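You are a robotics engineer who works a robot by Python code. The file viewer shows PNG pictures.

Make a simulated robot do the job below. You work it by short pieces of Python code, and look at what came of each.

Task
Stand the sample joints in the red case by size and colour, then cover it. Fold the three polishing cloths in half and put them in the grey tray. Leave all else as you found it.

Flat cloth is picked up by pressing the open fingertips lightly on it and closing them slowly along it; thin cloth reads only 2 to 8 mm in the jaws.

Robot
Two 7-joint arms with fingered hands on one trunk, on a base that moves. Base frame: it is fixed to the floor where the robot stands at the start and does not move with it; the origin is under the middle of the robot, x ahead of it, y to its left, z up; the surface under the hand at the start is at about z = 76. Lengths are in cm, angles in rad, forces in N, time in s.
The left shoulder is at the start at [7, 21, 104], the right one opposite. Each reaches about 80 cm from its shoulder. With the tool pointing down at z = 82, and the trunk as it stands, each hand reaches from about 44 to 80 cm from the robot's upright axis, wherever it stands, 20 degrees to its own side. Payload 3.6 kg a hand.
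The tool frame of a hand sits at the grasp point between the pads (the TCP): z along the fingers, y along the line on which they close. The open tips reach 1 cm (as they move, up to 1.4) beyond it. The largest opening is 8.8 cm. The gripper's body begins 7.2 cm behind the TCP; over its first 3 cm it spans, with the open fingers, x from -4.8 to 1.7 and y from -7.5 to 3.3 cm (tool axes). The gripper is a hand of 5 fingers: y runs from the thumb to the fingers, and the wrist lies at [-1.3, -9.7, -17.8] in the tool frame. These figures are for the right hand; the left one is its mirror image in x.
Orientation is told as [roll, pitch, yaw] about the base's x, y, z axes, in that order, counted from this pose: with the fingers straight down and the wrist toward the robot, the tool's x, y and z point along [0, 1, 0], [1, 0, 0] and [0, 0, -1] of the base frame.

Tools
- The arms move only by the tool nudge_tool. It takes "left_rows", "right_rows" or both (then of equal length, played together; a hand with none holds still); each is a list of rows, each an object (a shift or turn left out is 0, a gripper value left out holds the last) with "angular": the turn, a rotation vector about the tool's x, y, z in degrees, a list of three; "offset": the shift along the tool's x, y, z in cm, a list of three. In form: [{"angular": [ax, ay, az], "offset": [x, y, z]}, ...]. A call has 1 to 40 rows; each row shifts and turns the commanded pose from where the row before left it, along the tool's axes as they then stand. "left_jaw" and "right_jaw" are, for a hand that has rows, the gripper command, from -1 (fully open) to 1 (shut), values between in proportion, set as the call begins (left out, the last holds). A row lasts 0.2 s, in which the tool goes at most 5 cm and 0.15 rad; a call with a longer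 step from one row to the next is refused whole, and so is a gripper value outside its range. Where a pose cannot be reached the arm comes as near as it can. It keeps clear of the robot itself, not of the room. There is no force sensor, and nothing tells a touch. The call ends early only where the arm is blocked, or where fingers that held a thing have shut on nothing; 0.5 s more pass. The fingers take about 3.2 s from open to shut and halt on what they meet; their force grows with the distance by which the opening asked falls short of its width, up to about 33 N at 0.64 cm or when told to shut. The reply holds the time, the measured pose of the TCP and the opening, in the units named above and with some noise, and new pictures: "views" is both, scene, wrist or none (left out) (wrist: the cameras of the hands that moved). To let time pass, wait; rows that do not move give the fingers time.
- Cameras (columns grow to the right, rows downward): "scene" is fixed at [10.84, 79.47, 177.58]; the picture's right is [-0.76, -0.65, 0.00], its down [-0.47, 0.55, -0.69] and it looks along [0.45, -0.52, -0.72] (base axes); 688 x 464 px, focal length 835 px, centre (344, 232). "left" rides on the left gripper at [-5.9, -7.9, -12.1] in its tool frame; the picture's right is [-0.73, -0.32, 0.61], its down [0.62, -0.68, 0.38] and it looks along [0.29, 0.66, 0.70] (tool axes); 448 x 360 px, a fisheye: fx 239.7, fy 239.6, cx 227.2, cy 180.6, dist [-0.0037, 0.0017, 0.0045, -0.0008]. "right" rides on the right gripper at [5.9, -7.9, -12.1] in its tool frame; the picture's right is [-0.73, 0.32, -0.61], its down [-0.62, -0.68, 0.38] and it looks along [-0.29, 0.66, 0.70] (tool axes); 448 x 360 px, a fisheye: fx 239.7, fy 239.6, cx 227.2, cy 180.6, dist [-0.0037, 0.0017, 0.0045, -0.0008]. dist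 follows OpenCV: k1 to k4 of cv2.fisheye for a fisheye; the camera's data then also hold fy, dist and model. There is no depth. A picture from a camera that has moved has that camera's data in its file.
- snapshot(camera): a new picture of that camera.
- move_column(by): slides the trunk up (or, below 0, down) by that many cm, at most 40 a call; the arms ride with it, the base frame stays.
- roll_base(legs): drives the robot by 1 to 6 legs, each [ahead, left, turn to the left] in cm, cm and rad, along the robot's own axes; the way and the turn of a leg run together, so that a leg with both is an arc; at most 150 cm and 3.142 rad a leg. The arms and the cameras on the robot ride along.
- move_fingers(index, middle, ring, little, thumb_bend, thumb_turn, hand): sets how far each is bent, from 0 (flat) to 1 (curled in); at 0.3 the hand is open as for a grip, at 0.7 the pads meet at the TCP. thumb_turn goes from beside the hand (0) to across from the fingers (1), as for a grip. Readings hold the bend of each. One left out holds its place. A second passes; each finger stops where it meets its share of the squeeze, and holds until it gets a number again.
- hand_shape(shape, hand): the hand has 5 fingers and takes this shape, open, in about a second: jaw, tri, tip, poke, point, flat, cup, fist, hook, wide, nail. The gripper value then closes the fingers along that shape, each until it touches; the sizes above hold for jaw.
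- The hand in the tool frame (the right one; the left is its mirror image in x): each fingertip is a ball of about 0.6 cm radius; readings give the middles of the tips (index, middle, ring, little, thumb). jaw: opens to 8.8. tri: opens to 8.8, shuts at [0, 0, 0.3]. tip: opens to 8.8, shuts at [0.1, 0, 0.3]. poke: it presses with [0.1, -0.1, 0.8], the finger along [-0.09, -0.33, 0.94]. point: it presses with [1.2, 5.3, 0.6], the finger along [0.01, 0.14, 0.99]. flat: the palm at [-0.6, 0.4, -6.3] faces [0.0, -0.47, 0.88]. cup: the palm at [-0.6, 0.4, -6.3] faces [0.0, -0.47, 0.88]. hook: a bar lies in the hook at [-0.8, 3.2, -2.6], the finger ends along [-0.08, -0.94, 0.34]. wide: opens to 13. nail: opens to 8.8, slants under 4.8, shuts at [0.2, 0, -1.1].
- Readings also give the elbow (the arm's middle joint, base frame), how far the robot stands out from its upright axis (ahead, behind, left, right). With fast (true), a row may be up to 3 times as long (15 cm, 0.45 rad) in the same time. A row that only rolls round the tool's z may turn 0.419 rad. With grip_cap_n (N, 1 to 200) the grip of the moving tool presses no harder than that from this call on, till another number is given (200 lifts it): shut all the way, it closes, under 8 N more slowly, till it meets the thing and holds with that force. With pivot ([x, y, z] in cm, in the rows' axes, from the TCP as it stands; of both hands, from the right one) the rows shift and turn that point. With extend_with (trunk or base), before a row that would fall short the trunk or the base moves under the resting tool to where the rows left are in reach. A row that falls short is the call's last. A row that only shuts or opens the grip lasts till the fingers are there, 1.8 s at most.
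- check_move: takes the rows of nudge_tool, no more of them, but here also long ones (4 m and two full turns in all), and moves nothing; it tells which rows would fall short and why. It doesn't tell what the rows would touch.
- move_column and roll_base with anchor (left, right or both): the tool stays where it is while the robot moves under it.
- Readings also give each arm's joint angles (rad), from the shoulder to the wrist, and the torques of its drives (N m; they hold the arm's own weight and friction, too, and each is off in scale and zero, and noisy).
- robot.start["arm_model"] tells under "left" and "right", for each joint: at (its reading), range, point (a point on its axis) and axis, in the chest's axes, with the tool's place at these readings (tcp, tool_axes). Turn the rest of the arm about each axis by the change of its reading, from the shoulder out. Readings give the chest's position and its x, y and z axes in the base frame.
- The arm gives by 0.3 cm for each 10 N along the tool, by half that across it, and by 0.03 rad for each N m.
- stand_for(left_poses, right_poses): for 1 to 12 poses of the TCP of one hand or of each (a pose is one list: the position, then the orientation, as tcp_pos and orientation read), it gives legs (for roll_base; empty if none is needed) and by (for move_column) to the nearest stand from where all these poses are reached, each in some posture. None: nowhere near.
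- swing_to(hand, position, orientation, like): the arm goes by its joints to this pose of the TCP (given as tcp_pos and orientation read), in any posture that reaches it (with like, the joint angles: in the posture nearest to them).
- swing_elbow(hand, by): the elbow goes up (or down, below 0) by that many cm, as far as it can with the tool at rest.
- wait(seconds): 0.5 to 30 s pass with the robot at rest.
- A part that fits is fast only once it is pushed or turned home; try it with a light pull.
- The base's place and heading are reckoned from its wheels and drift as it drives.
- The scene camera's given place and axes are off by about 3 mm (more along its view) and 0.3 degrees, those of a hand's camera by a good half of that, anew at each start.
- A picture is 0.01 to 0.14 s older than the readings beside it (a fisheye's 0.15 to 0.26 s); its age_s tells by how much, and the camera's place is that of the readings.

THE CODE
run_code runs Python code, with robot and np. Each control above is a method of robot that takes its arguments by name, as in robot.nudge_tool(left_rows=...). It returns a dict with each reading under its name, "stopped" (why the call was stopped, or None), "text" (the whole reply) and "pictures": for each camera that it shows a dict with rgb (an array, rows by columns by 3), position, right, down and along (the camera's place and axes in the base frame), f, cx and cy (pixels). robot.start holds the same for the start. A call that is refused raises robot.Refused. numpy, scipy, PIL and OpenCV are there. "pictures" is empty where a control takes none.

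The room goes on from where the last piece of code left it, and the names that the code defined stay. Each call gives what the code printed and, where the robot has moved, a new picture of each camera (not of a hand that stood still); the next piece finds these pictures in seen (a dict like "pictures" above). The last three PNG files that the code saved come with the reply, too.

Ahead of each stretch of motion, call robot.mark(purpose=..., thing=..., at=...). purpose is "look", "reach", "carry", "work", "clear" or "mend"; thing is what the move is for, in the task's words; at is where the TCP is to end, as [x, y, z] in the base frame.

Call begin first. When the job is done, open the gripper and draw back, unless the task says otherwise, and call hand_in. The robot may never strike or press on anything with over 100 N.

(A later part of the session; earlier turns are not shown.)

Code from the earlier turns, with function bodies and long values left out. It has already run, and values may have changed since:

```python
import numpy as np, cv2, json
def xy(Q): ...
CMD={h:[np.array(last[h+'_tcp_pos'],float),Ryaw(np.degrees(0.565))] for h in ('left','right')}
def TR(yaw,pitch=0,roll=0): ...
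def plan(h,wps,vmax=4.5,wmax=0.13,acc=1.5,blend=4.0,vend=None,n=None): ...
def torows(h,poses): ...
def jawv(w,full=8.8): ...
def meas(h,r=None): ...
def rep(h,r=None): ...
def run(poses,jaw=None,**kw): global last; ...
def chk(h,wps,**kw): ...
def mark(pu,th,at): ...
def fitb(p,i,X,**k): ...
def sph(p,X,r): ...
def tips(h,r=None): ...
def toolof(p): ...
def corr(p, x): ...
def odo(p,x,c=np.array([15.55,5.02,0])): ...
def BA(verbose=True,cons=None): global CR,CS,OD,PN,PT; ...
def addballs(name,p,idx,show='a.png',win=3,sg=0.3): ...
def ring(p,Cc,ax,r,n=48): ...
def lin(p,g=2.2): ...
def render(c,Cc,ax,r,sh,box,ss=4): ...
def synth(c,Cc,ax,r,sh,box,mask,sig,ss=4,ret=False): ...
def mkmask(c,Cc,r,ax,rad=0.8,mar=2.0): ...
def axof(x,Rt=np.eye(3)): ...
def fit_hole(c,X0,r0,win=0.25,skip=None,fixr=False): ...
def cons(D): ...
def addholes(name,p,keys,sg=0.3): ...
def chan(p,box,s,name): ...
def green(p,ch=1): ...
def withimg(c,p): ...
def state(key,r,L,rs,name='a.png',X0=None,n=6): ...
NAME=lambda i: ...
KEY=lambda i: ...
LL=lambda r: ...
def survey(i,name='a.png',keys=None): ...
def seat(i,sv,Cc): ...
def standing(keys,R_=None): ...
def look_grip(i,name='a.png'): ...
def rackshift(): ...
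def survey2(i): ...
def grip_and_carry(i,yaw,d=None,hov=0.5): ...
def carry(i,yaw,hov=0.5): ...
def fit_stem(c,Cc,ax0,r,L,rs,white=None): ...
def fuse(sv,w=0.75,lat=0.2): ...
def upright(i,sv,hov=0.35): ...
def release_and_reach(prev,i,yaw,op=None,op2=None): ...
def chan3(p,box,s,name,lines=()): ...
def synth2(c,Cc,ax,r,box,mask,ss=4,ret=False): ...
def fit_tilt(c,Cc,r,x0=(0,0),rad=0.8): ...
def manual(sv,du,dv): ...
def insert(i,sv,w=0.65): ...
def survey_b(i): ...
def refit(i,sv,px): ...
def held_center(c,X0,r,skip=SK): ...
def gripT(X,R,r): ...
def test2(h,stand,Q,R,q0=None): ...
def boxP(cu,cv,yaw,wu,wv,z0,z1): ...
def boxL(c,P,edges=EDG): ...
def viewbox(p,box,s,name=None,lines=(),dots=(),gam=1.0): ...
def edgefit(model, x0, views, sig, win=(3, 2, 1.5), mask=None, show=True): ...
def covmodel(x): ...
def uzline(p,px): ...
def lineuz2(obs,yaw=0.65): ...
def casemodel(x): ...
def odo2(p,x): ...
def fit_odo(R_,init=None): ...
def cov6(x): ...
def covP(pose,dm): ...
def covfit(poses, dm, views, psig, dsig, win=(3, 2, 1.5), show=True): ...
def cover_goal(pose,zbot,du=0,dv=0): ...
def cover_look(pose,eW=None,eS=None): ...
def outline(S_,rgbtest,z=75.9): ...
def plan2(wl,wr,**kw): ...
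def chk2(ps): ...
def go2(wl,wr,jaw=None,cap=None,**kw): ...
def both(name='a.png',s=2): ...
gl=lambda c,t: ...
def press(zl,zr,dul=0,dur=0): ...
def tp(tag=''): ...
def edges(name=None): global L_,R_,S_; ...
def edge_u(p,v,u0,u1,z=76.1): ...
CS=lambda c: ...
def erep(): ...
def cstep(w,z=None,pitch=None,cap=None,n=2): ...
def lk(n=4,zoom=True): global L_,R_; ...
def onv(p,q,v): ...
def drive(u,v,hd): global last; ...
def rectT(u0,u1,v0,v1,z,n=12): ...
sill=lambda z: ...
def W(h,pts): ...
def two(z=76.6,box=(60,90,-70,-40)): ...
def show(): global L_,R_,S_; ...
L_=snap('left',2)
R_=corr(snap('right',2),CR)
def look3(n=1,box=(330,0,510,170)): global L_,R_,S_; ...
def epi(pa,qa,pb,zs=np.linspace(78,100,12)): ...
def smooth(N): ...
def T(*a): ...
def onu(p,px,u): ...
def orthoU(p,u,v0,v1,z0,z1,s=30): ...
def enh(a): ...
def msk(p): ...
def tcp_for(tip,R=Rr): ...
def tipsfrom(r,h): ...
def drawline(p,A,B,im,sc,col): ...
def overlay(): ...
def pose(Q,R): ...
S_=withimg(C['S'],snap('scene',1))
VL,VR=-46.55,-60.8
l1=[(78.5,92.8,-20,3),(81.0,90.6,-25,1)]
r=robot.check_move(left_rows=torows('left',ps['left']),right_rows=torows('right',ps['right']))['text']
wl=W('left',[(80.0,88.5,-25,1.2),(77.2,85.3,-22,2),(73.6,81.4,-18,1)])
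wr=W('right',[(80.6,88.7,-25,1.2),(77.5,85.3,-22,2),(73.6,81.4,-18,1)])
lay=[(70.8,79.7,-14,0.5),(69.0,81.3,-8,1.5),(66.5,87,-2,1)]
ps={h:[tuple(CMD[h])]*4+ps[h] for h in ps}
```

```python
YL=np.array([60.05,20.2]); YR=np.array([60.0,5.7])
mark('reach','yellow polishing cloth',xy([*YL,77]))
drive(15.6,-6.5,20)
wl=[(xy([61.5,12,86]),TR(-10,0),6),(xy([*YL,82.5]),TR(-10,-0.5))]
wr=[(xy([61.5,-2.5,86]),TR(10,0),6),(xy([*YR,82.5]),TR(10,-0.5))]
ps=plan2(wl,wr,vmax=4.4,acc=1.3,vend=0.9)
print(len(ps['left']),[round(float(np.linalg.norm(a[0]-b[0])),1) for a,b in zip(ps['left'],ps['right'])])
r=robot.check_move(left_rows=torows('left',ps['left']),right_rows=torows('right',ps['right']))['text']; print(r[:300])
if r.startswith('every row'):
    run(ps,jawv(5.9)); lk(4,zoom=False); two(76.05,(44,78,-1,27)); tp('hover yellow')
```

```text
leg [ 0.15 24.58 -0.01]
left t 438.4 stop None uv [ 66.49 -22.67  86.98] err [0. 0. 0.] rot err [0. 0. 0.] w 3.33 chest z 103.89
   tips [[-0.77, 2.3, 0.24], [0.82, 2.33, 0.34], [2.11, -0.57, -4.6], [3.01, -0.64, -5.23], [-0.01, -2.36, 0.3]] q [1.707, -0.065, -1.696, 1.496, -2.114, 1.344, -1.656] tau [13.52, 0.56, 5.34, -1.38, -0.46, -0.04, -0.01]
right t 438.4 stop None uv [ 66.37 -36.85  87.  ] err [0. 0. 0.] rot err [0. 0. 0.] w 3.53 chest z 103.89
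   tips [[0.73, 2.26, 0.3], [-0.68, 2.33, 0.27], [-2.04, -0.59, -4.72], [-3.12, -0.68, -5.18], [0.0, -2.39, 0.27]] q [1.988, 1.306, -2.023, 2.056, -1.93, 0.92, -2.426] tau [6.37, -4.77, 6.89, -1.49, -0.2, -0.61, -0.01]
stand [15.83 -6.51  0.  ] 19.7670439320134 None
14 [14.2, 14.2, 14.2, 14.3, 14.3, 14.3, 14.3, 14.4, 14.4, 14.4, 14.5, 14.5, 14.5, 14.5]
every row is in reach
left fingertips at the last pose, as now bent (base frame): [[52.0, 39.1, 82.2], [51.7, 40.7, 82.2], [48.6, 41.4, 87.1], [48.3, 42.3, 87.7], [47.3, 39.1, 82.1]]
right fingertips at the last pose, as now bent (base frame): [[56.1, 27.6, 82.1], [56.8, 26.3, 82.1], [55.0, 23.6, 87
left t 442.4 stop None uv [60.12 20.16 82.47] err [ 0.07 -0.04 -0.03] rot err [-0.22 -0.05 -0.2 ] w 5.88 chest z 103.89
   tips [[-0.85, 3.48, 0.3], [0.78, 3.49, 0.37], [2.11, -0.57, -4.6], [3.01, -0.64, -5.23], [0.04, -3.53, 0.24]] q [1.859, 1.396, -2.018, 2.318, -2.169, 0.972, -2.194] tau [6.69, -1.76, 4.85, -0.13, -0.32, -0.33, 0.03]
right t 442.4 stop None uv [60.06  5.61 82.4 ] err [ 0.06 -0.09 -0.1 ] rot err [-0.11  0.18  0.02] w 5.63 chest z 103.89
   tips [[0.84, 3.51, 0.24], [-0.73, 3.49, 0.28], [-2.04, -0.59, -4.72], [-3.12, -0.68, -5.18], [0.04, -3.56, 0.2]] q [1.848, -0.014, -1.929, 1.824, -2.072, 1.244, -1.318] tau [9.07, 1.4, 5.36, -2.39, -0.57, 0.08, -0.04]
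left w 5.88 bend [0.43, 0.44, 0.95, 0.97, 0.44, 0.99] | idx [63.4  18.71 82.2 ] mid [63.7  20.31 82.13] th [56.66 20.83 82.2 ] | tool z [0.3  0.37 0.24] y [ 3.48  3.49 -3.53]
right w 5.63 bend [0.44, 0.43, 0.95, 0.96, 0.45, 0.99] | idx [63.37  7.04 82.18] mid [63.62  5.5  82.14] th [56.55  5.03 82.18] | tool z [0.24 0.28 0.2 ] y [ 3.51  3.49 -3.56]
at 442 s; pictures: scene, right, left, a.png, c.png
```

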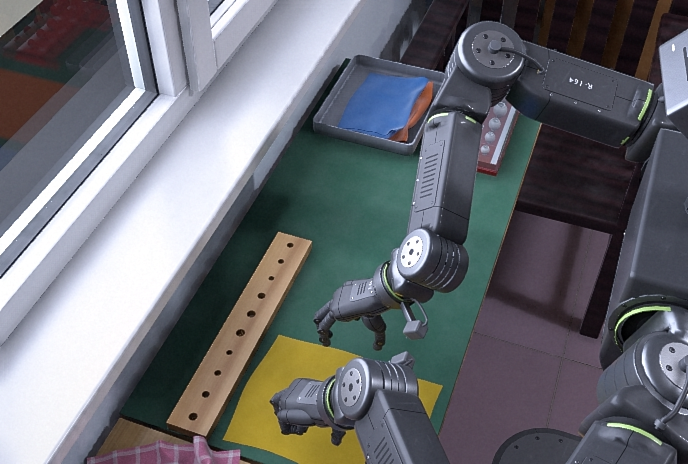

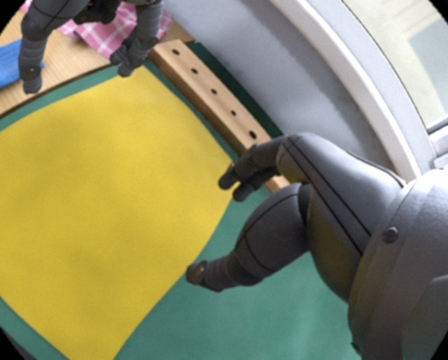

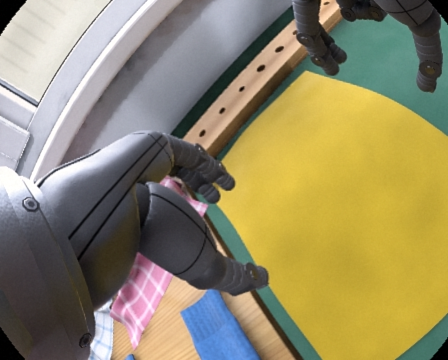

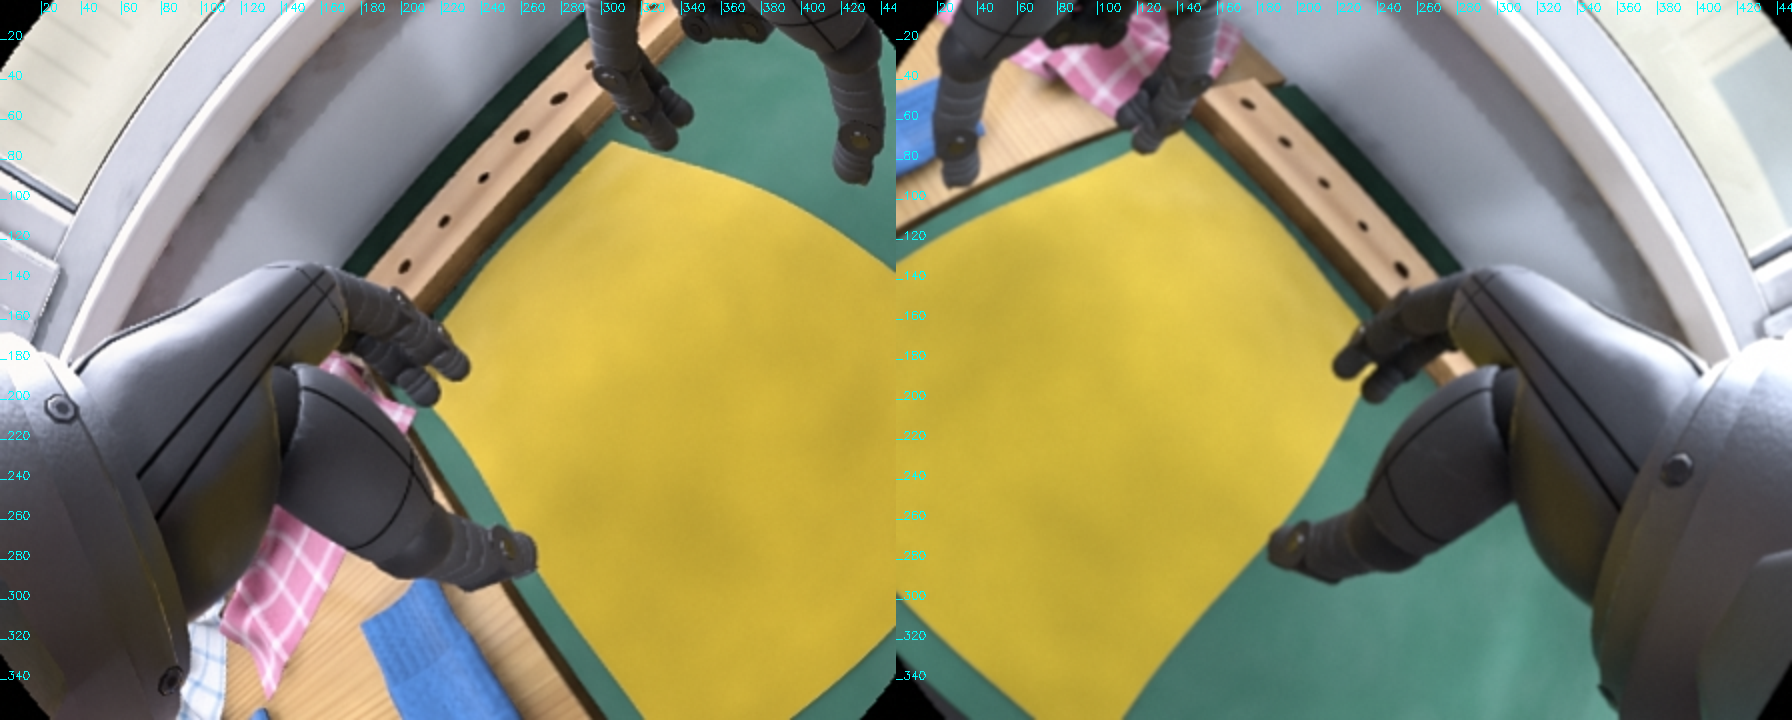

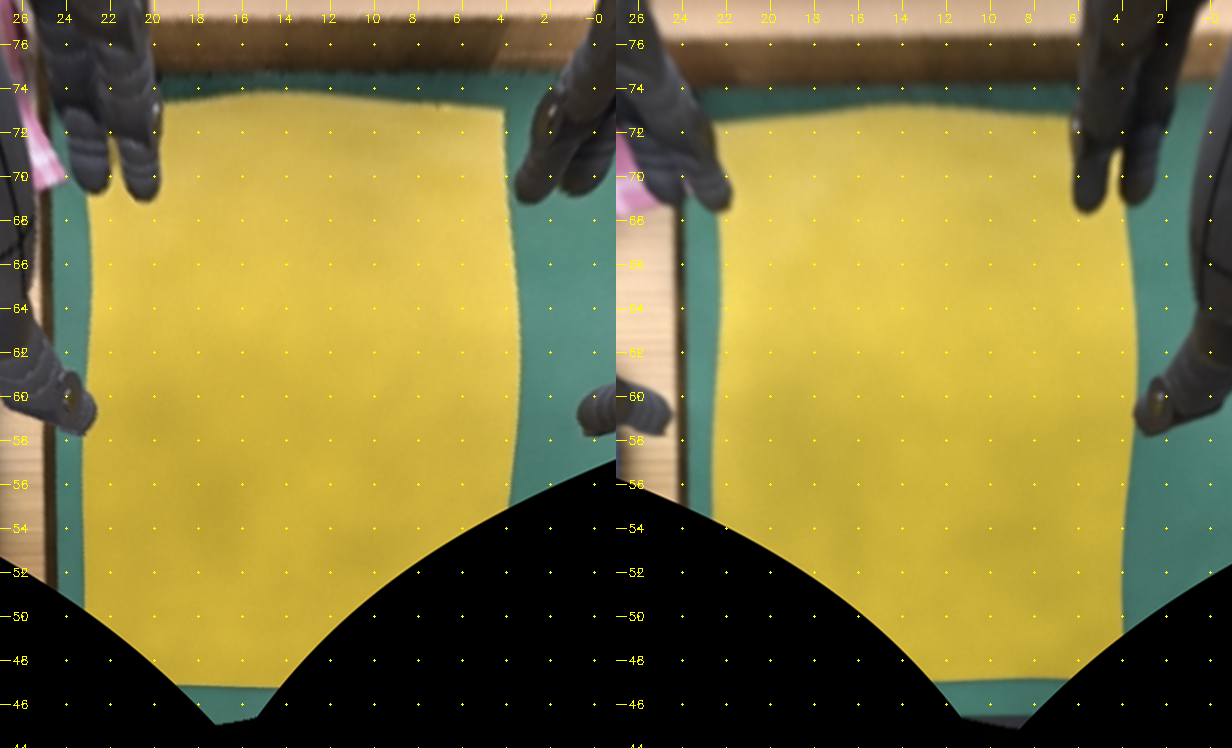

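```python
YL=np.array([60.22,20.4]); YR=np.array([60.07,5.85])
wl=[(xy([*YL,78.3]),TR(-10,-0.5),1.0),(xy([*YL,76.9]),TR(-10,-0.5))]
wr=[(xy([*YR,78.3]),TR(10,-0.4),1.0),(xy([*YR,76.87]),TR(10,-0.4))]
go2(wl,wr,vmax=1.8,acc=0.8,vend=0.35)
tp('press yellow'); lk(2)
```

```text
left t 444.3 stop None uv [60.23 20.32 77.05] err [ 0.01 -0.08  0.15] rot err [-0.11 -0.04 -0.2 ] w 5.88 chest z 104.06
   tips [[-0.85, 3.48, 0.3], [0.78, 3.49, 0.37], [2.11, -0.57, -4.6], [3.01, -0.64, -5.23], [0.04, -3.53, 0.24]] q [1.721, 1.353, -2.084, 2.264, -2.377, 0.855, -2.077] tau [5.41, -1.6, 3.11, 0.32, 0.09, -0.05, -0.03]
right t 444.3 stop None uv [60.11  5.72 77.03] err [ 0.04 -0.13  0.16] rot err [ 0.   -0.    0.02] w 5.63 chest z 104.06
   tips [[0.84, 3.51, 0.24], [-0.73, 3.49, 0.28], [-2.04, -0.59, -4.72], [-3.12, -0.68, -5.18], [0.04, -3.56, 0.2]] q [1.669, -0.024, -1.953, 1.773, -2.239, 1.272, -1.304] tau [8.38, -0.68, 4.55, -1.21, 0.13, -0.2, -0.05]
left w 5.88 bend [0.43, 0.44, 0.95, 0.97, 0.43, 0.99] | idx [63.51 18.87 76.78] mid [63.81 20.47 76.71] th [56.77 20.99 76.78] | tool z [0.3  0.37 0.24] y [ 3.48  3.49 -3.53]
right w 5.63 bend [0.44, 0.44, 0.95, 0.96, 0.45, 0.99] | idx [63.42  7.15 76.81] mid [63.68  5.6  76.77] th [56.6   5.14 76.81] | tool z [0.24 0.28 0.2 ] y [ 3.51  3.49 -3.56]
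at 444 s; pictures: scene, right, left, a.png, b.png
```

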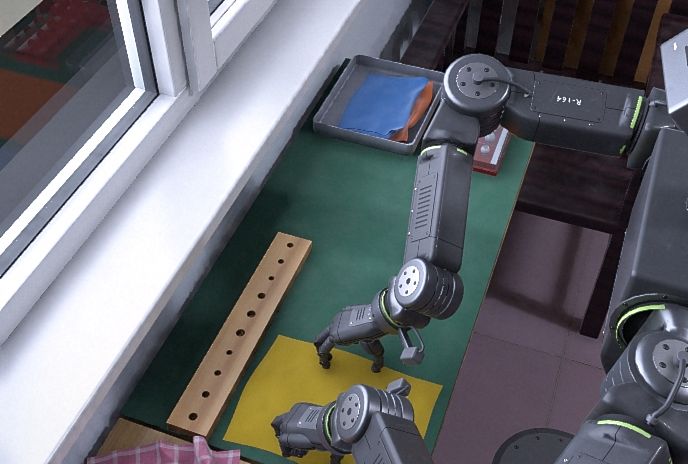

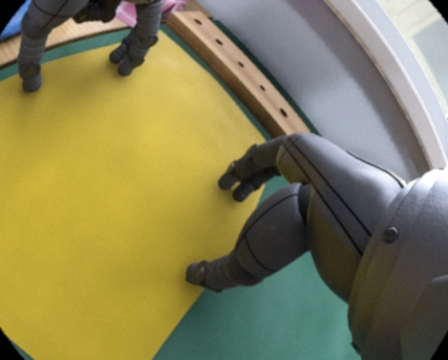

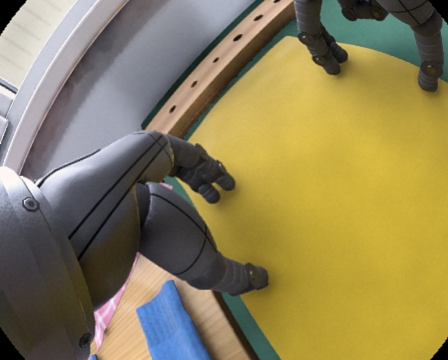

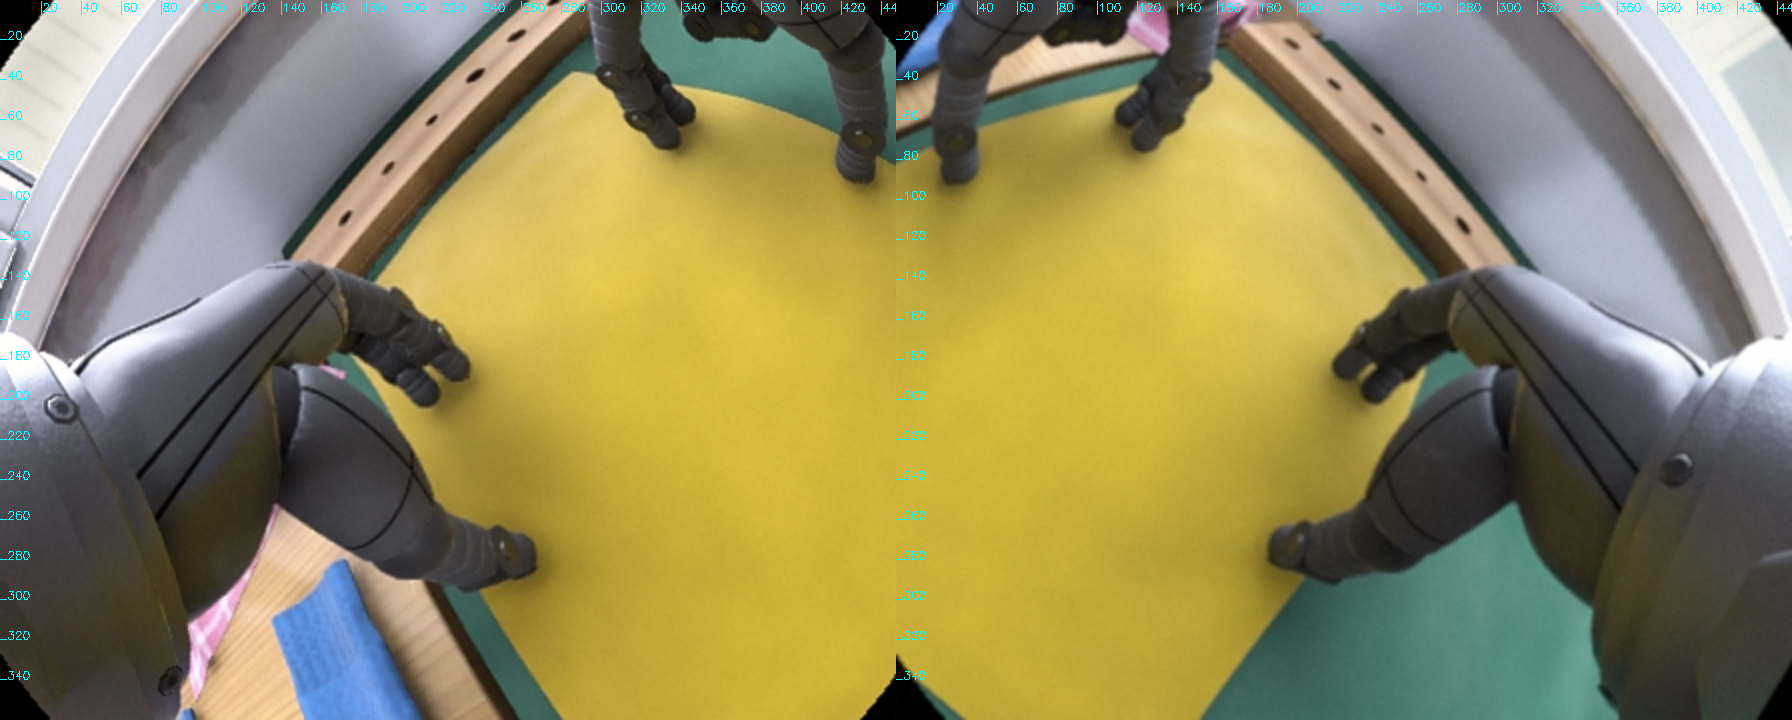

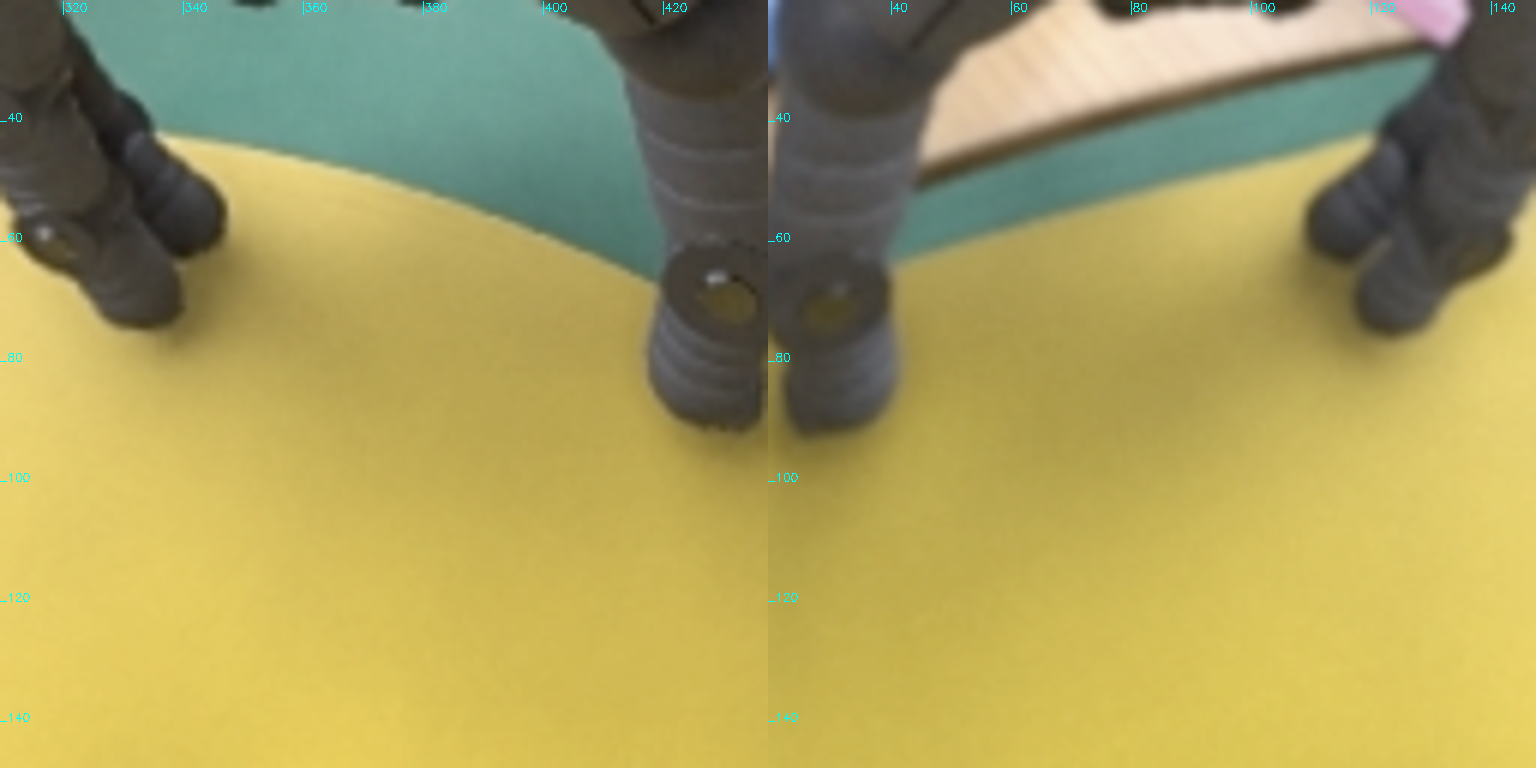

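```python
cstep(0,{'left':76.88,'right':76.86},cap=7,n=8); lk(1); two(76.05,(44,78,-1,27))
```

```text
left t 449.1 stop None uv [60.17 20.25 76.99] err [-0.05 -0.15  0.11] rot err [-0.22 -0.05 -0.2 ] w 0.24 chest z 104.05
   tips [[-0.67, -0.24, 0.19], [0.77, 0.47, 0.08], [2.08, -0.41, -5.54], [3.14, -0.48, -5.88], [0.08, -0.76, 0.02]] q [1.721, 1.353, -2.084, 2.264, -2.377, 0.855, -2.075] tau [6.54, -0.4, 3.87, -0.67, -0.48, 0.16, -0.04]
right t 449.1 stop None uv [60.02  5.72 76.98] err [-0.05 -0.13  0.12] rot err [0.04 0.16 0.02] w 0.8 chest z 104.05
   tips [[0.61, -0.52, 0.14], [-0.69, 1.2, 0.15], [-2.12, -0.4, -5.5], [-3.08, -0.4, -5.93], [-0.02, -1.08, 0.12]] q [1.669, -0.023, -1.953, 1.775, -2.239, 1.271, -1.304] tau [8.94, -0.23, 4.25, -2.27, -0.37, 0.3, -0.03]
left w 0.24 bend [0.71, 0.71, 1.0, 1.0, 0.66, 1.0] | idx [59.81 19.64 76.8 ] mid [60.77 20.93 76.91] th [59.43 20.47 76.96] | tool z [0.19 0.08 0.02] y [-0.24  0.47 -0.76]
right w 0.8 bend [0.72, 0.66, 1.0, 1.0, 0.63, 1.0] | idx [59.41  6.23 76.84] mid [61.33  5.24 76.83] th [58.97  5.51 76.85] | tool z [0.14 0.15 0.12] y [-0.52  1.2  -1.08]
at 449 s; pictures: scene, right, left, a.png, b.png, c.png
```

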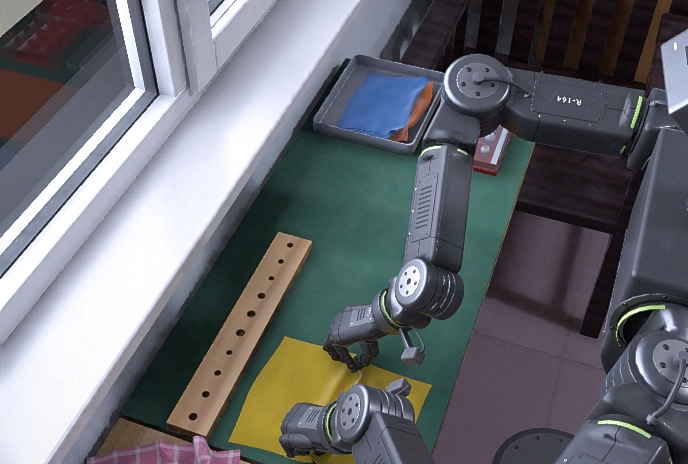

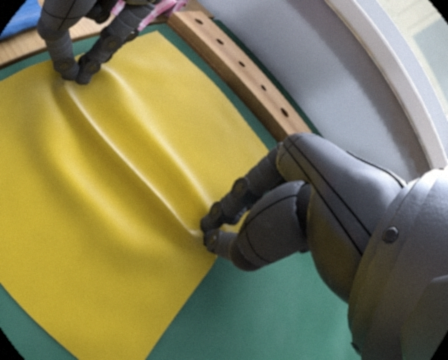

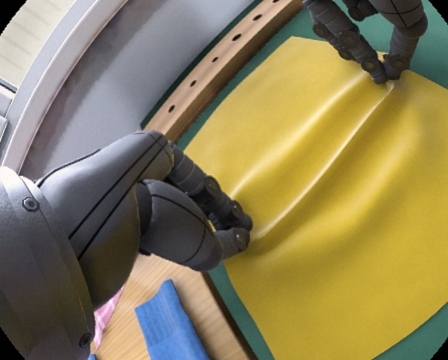

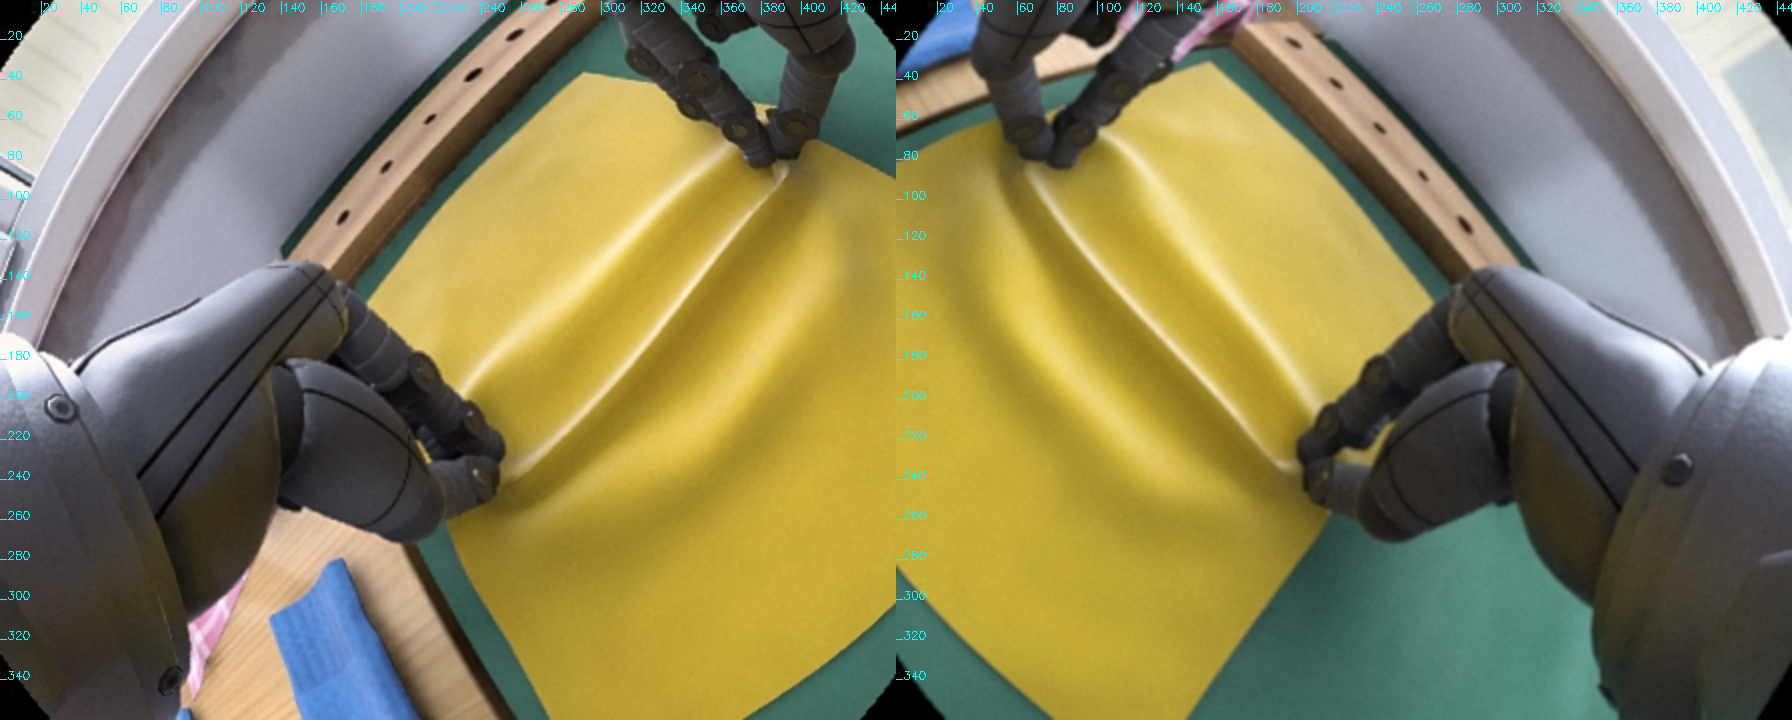

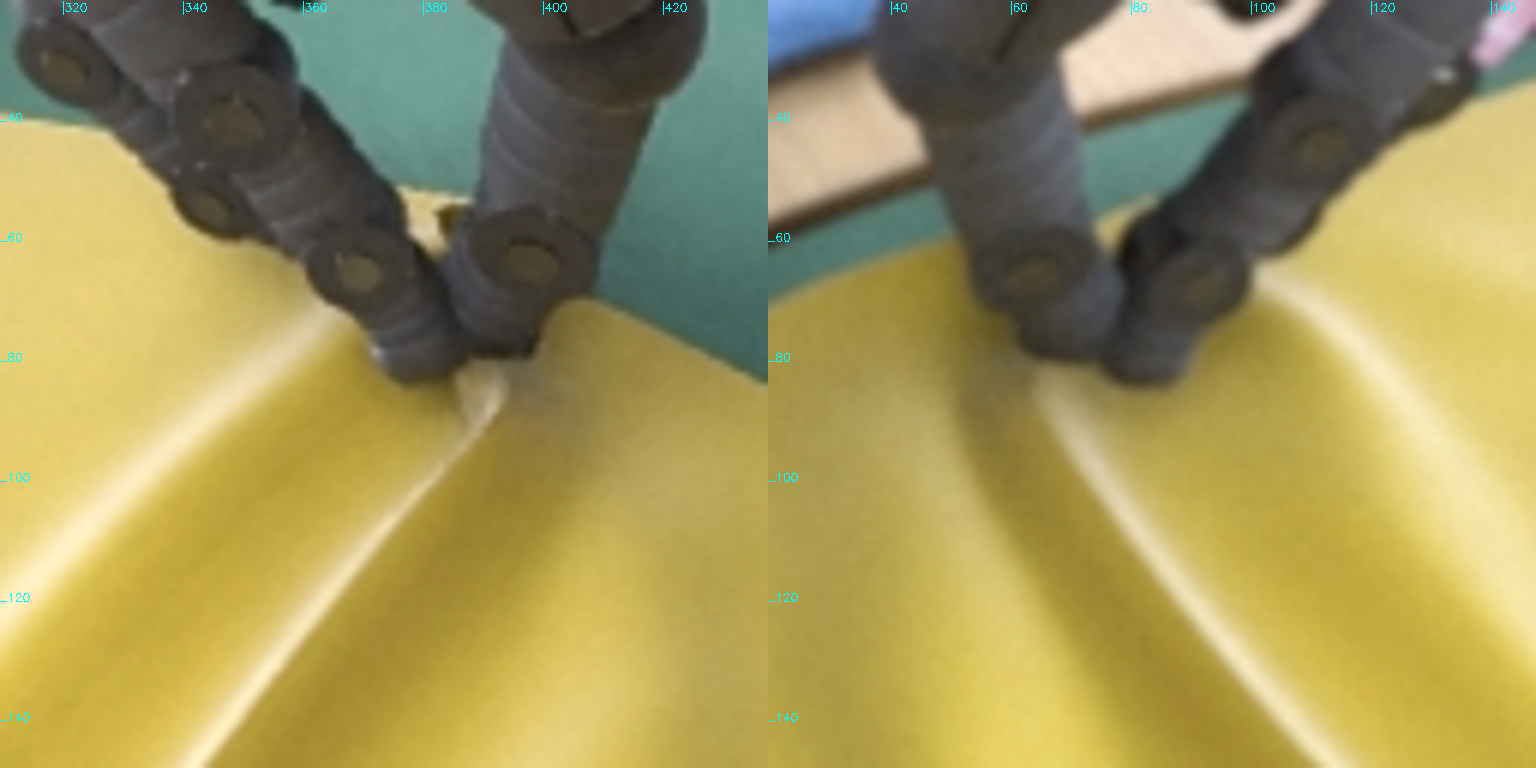

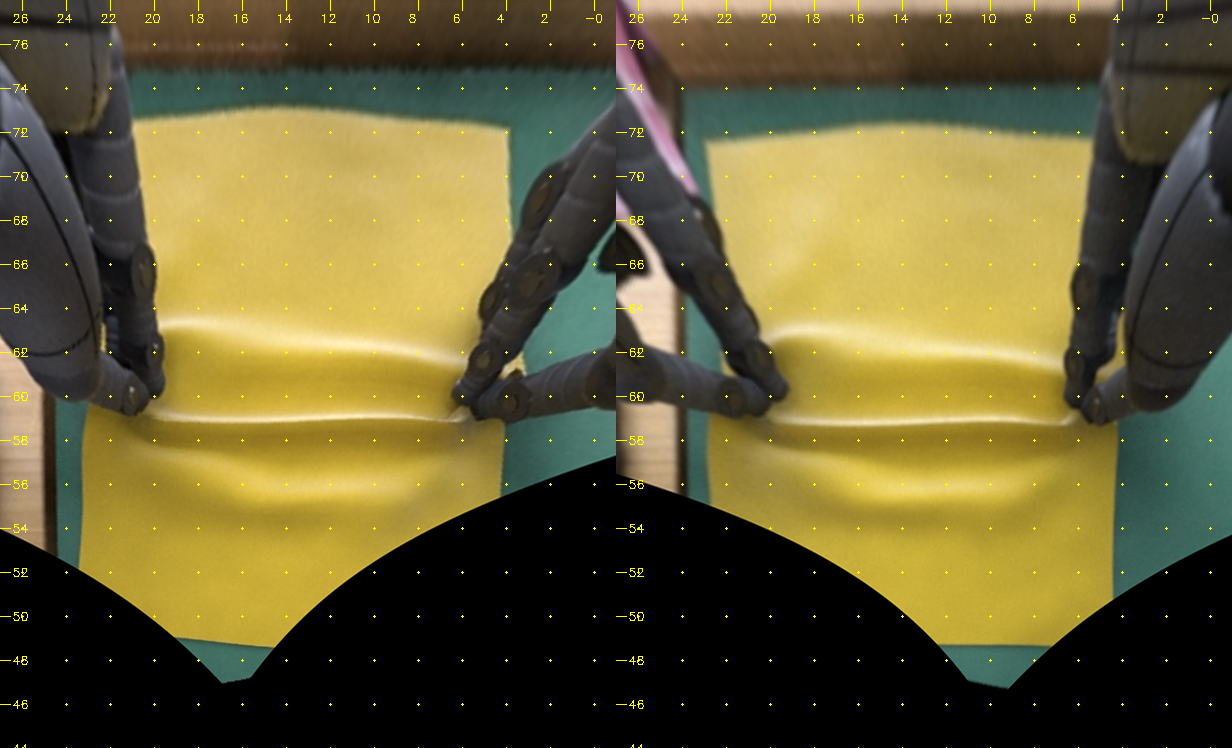

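```python
mark('carry','yellow polishing cloth',xy([70,-46,93]))
go2([(CMD['left'][0]+[0,0,3.0],None)],[(CMD['right'][0]+[0,0,3.0],None)],vmax=0.8,acc=0.4)
tp('lift yellow'); lk(1); two(76.05,(44,78,-1,27))
```

```text
left t 450.7 stop stopped in row 6 (right hand): the held thing left the tool; the commanded pose is now the measured one uv [60.27 20.32 79.83] err [ 0.05 -0.08 -0.05] rot err [-0.22 -0.05 -0.2 ] w 0.03 chest z 103.9
   tips [[-0.67, -0.24, 0.19], [0.73, 0.33, 0.15], [2.08, -0.41, -5.54], [3.14, -0.48, -5.88], [0.09, -0.78, 0.08]] q [1.789, 1.381, -2.044, 2.295, -2.264, 0.915, -2.149] tau [7.54, -0.95, 5.07, 0.33, -0.26, -0.21, 0.01]
right t 450.7 stop stopped in row 6 (right hand): the held thing left the tool; the commanded pose is now the measured one uv [60.1   5.75 79.75] err [ 0.03 -0.1  -0.11] rot err [0.04 0.16 0.02] w 0.0 chest z 103.9
   tips [[0.72, 0.09, 0.32], [-0.7, 0.46, 0.38], [-2.18, -0.61, -4.67], [-2.98, -0.7, -5.27], [-0.09, -0.49, 0.31]] q [1.777, -0.026, -1.953, 1.803, -2.143, 1.246, -1.297] tau [10.6, 1.09, 6.21, -1.71, -0.39, 0.11, -0.04]
clock: 450.7
left_tcp_pos: [49.69, 39.71, 79.83]
left_orientation: [-0.004, -0.009, 0.171]
left_width: 0.03
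left_shape: tri
left_bend: [0.71, 0.71, 1.0, 1.0, 0.67, 1.0]
left_fingertips: [[-0.67, -0.24, 0.19], [0.73, 0.33, 0.15], [2.08, -0.41, -5.54], [3.14, -0.48, -5.88], [0.09, -0.78, 0.08]]
left_joint angles: [1.789, 1.381, -2.044, 2.295, -2.264, 0.915, -2.149]
left_joint torques: [7.54, -0.95, 5.07, 0.33, -0.26, -0.21, 0.01]
left_elbow: [14.3, 52.2, 104.4]
right_tcp_pos: [54.51, 25.96, 79.75]
right_orientation: [0.002, -0.005, 0.524]
right_width: 0.0
right_shape: tri
right_bend: [0.7, 0.7, 0.95, 0.96, 0.7, 1.0]
right_fingertips: [[0.72, 0.09, 0.32], [-0.7, 0.46, 0.38], [-2.18, -0.61, -4.67], [-2.98, -0.7, -5.27], [-0.09, -0.49, 0.31]]
right_joint angles: [1.777, -0.026, -1.953, 1.803, -2.143, 1.246, -1.297]
right_joint torques: [10.6, 1.09, 6.21, -1.71, -0.39, 0.11, -0.04]
right_elbow: [57.6, -4.8, 109.1]
left joints allow a turn about the tool's z of: [0.349, -1.745]
right joints allow a turn about the tool's z of: [0.698, -1.047]
trunk travel left (down, up): [-57.5, 36.5]
robot x, y, heading: [17.1, -0.7, 0.345]
stands out: [49.0, 27.0, 58.0, 27.0]
chest position: [16.91, -0.49, 103.9]
chest axes: [[0.9422, 0.3351, -0.0025], [-0.3352, 0.9422, -0.0017], [0.0018, 0.0024, 1.0]]
stopped in row 6 (right hand): the held thing left the tool; the commanded pose is now the measured one
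left w 0.03 bend [0.71, 0.71, 1.0, 1.0, 0.67, 1.0] | idx [59.92 19.7  79.64] mid [60.73 20.98 79.68] th [59.52 20.55 79.74] | tool z [0.19 0.15 0.08] y [-0.24  0.33 -0.78]
right w 0.0 bend [0.7, 0.7, 0.95, 0.96, 0.7, 1.0] | idx [60.07  6.48 79.43] mid [60.68  5.14 79.37] th [59.64  5.58 79.44] | tool z [0.32 0.38 0.31] y [ 0.09  0.46 -0.49]
at 451 s; pictures: scene, right, left, a.png, b.png, c.png
```

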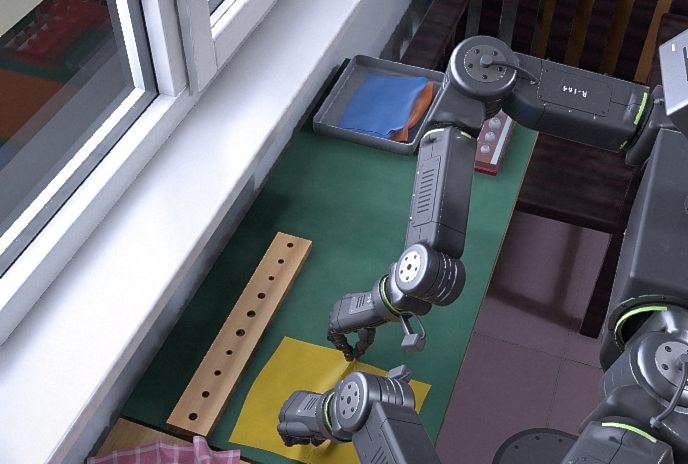

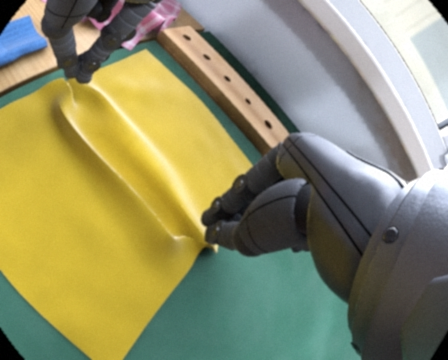

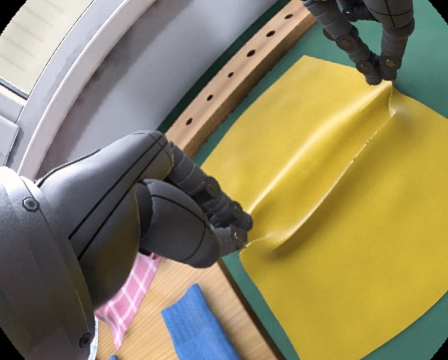

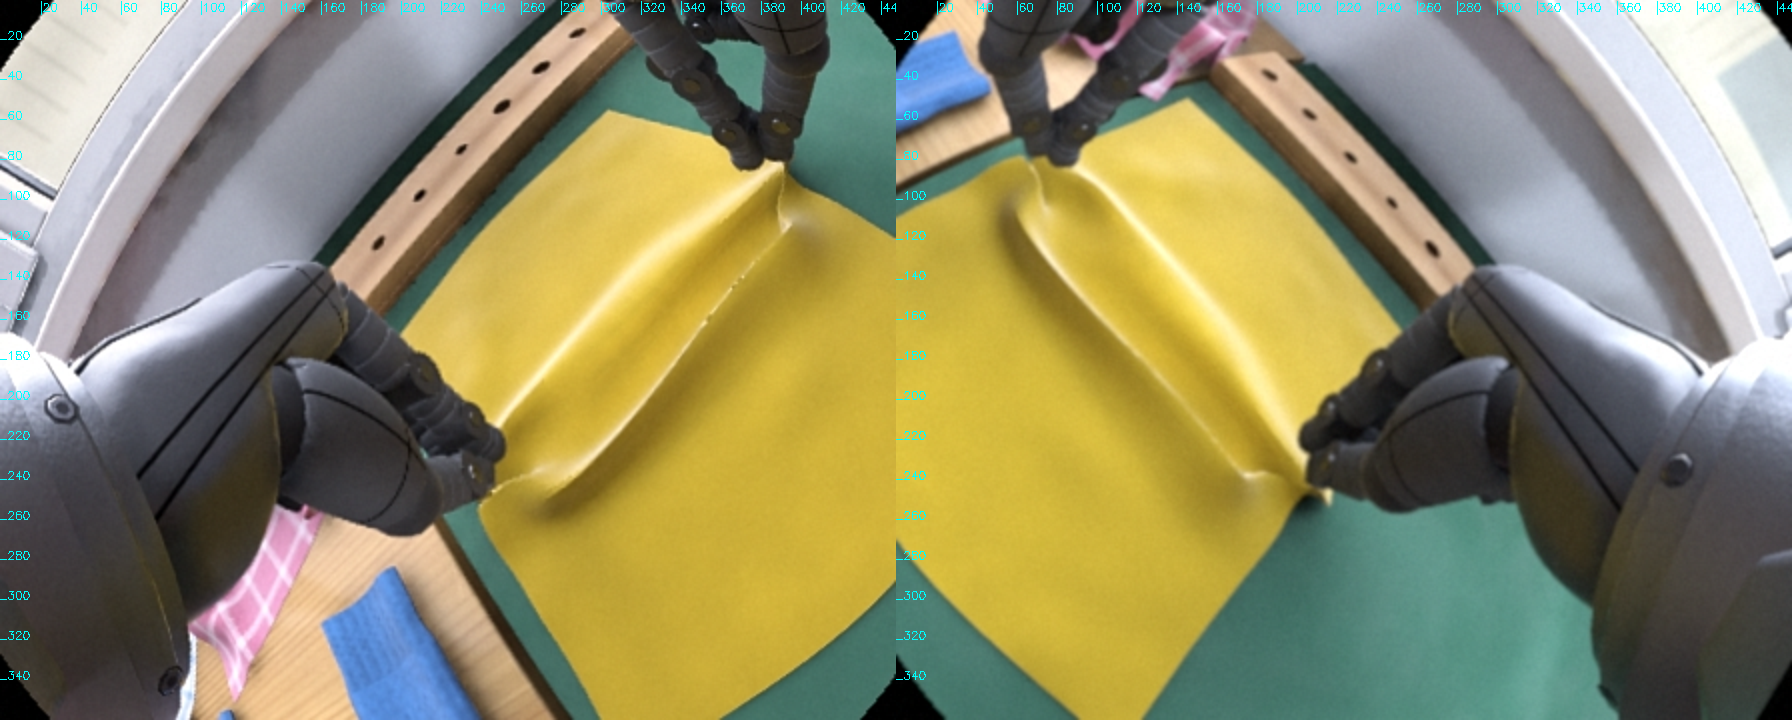

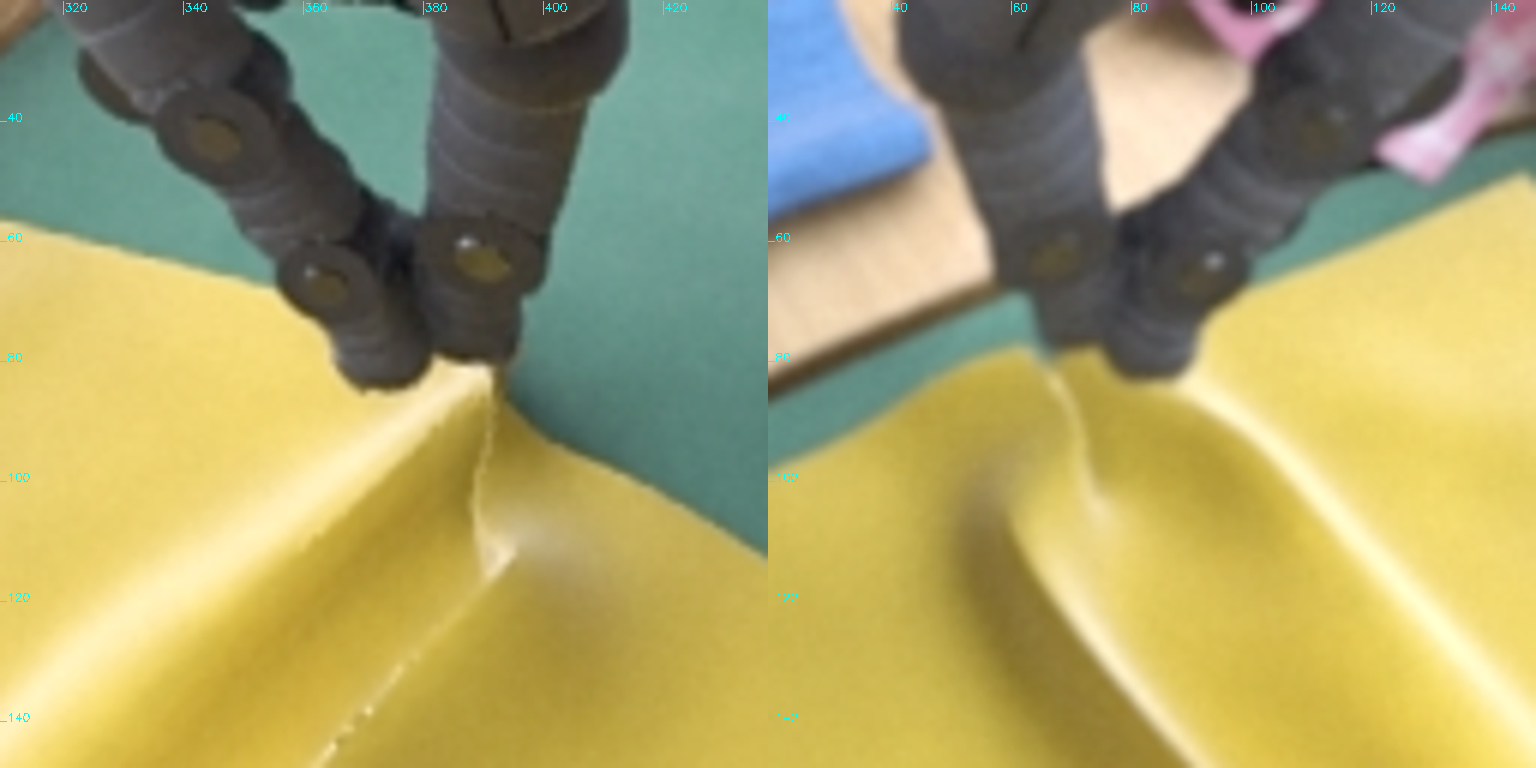

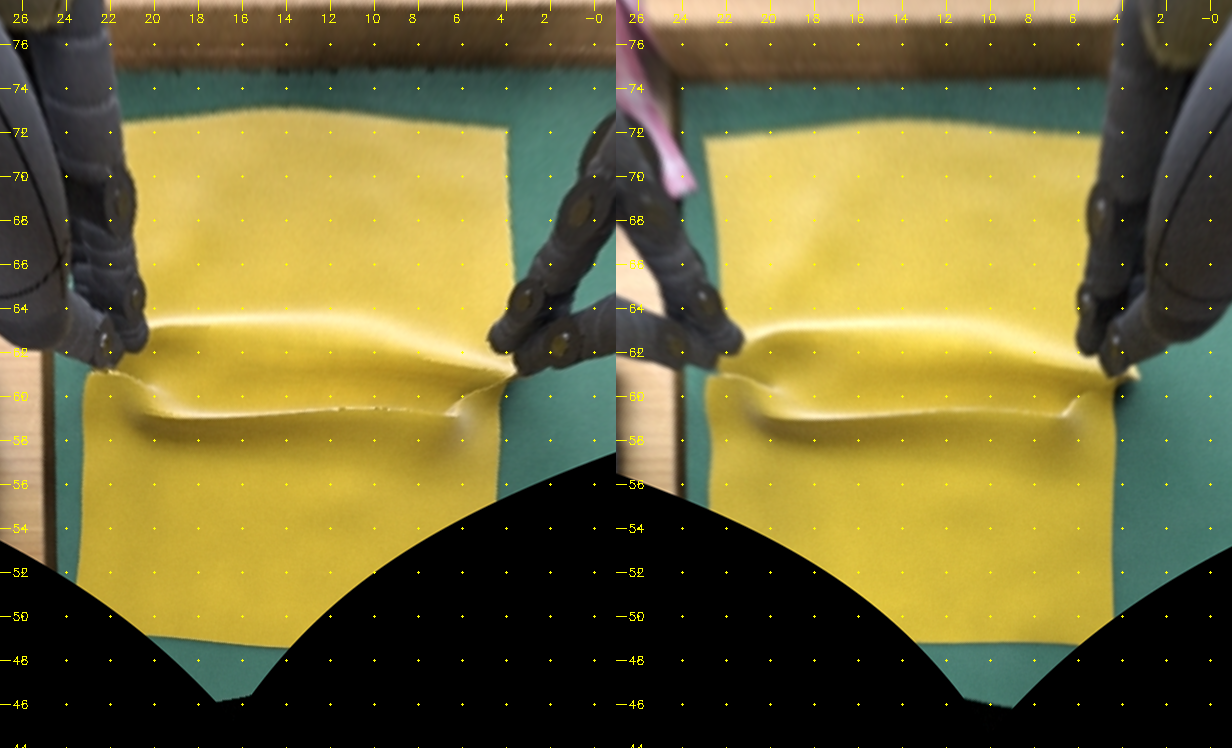

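```python
for h in CMD: CMD[h]=list(meas(h))
YL=np.array([60.55,21.2]); YR=np.array([60.3,5.4])
mark('mend','yellow polishing cloth',xy([*YL,77]))
ps=plan2([(xy([*YL,78.9]),TR(-5,-0.3))],[(xy([*YR,78.9]),TR(5,-0.3))],vmax=0.55,acc=0.3)
n0=len(ps['left']); ps={h:plan(h,[ps[h][-1]],n=7,vmax=0.55,acc=0.3) for h in ps}
run(ps,jawv(4.3)); tp('hover yellow 2'); lk(2); two(76.05,(44,78,-1,27))
```

```text
left t 452.6 stop None uv [60.51 21.18 78.93] err [-0.04 -0.02  0.03] rot err [-0.05 -0.24  0.01] w 4.27 chest z 103.91
   tips [[-0.78, 2.77, 0.29], [0.62, 2.76, 0.45], [2.13, -0.63, -4.69], [3.1, -0.67, -5.23], [0.01, -2.89, 0.15]] q [1.759, 1.374, -2.046, 2.286, -2.334, 0.949, -2.035] tau [6.51, -1.85, 4.99, -0.22, -0.36, -0.18, 0.04]
right t 452.6 stop None uv [60.32  5.44 78.91] err [0.02 0.04 0.01] rot err [-0.11 -0.04 -0.02] w 4.2 chest z 103.91
   tips [[0.64, 2.68, 0.27], [-0.69, 2.62, 0.26], [-2.12, -0.63, -4.58], [-3.08, -0.65, -5.17], [-0.03, -2.81, 0.19]] q [1.707, -0.03, -1.918, 1.777, -2.173, 1.34, -1.262] tau [9.41, -0.45, 5.88, -2.35, -0.45, 0.2, 0.04]
left w 4.27 bend [0.5, 0.5, 0.95, 0.96, 0.5, 1.0] | idx [63.21 20.16 78.67] mid [63.32 21.56 78.5 ] th [57.64 21.44 78.75] | tool z [0.29 0.45 0.15] y [ 2.77  2.76 -2.89]
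right w 4.2 bend [0.51, 0.51, 0.95, 0.96, 0.52, 1.0] | idx [62.93  6.31 78.65] mid [62.99  4.98 78.66] th [57.52  5.16 78.71] | tool z [0.27 0.26 0.19] y [ 2.68  2.62 -2.81]
at 453 s; pictures: scene, right, left, a.png, b.png, c.png
```

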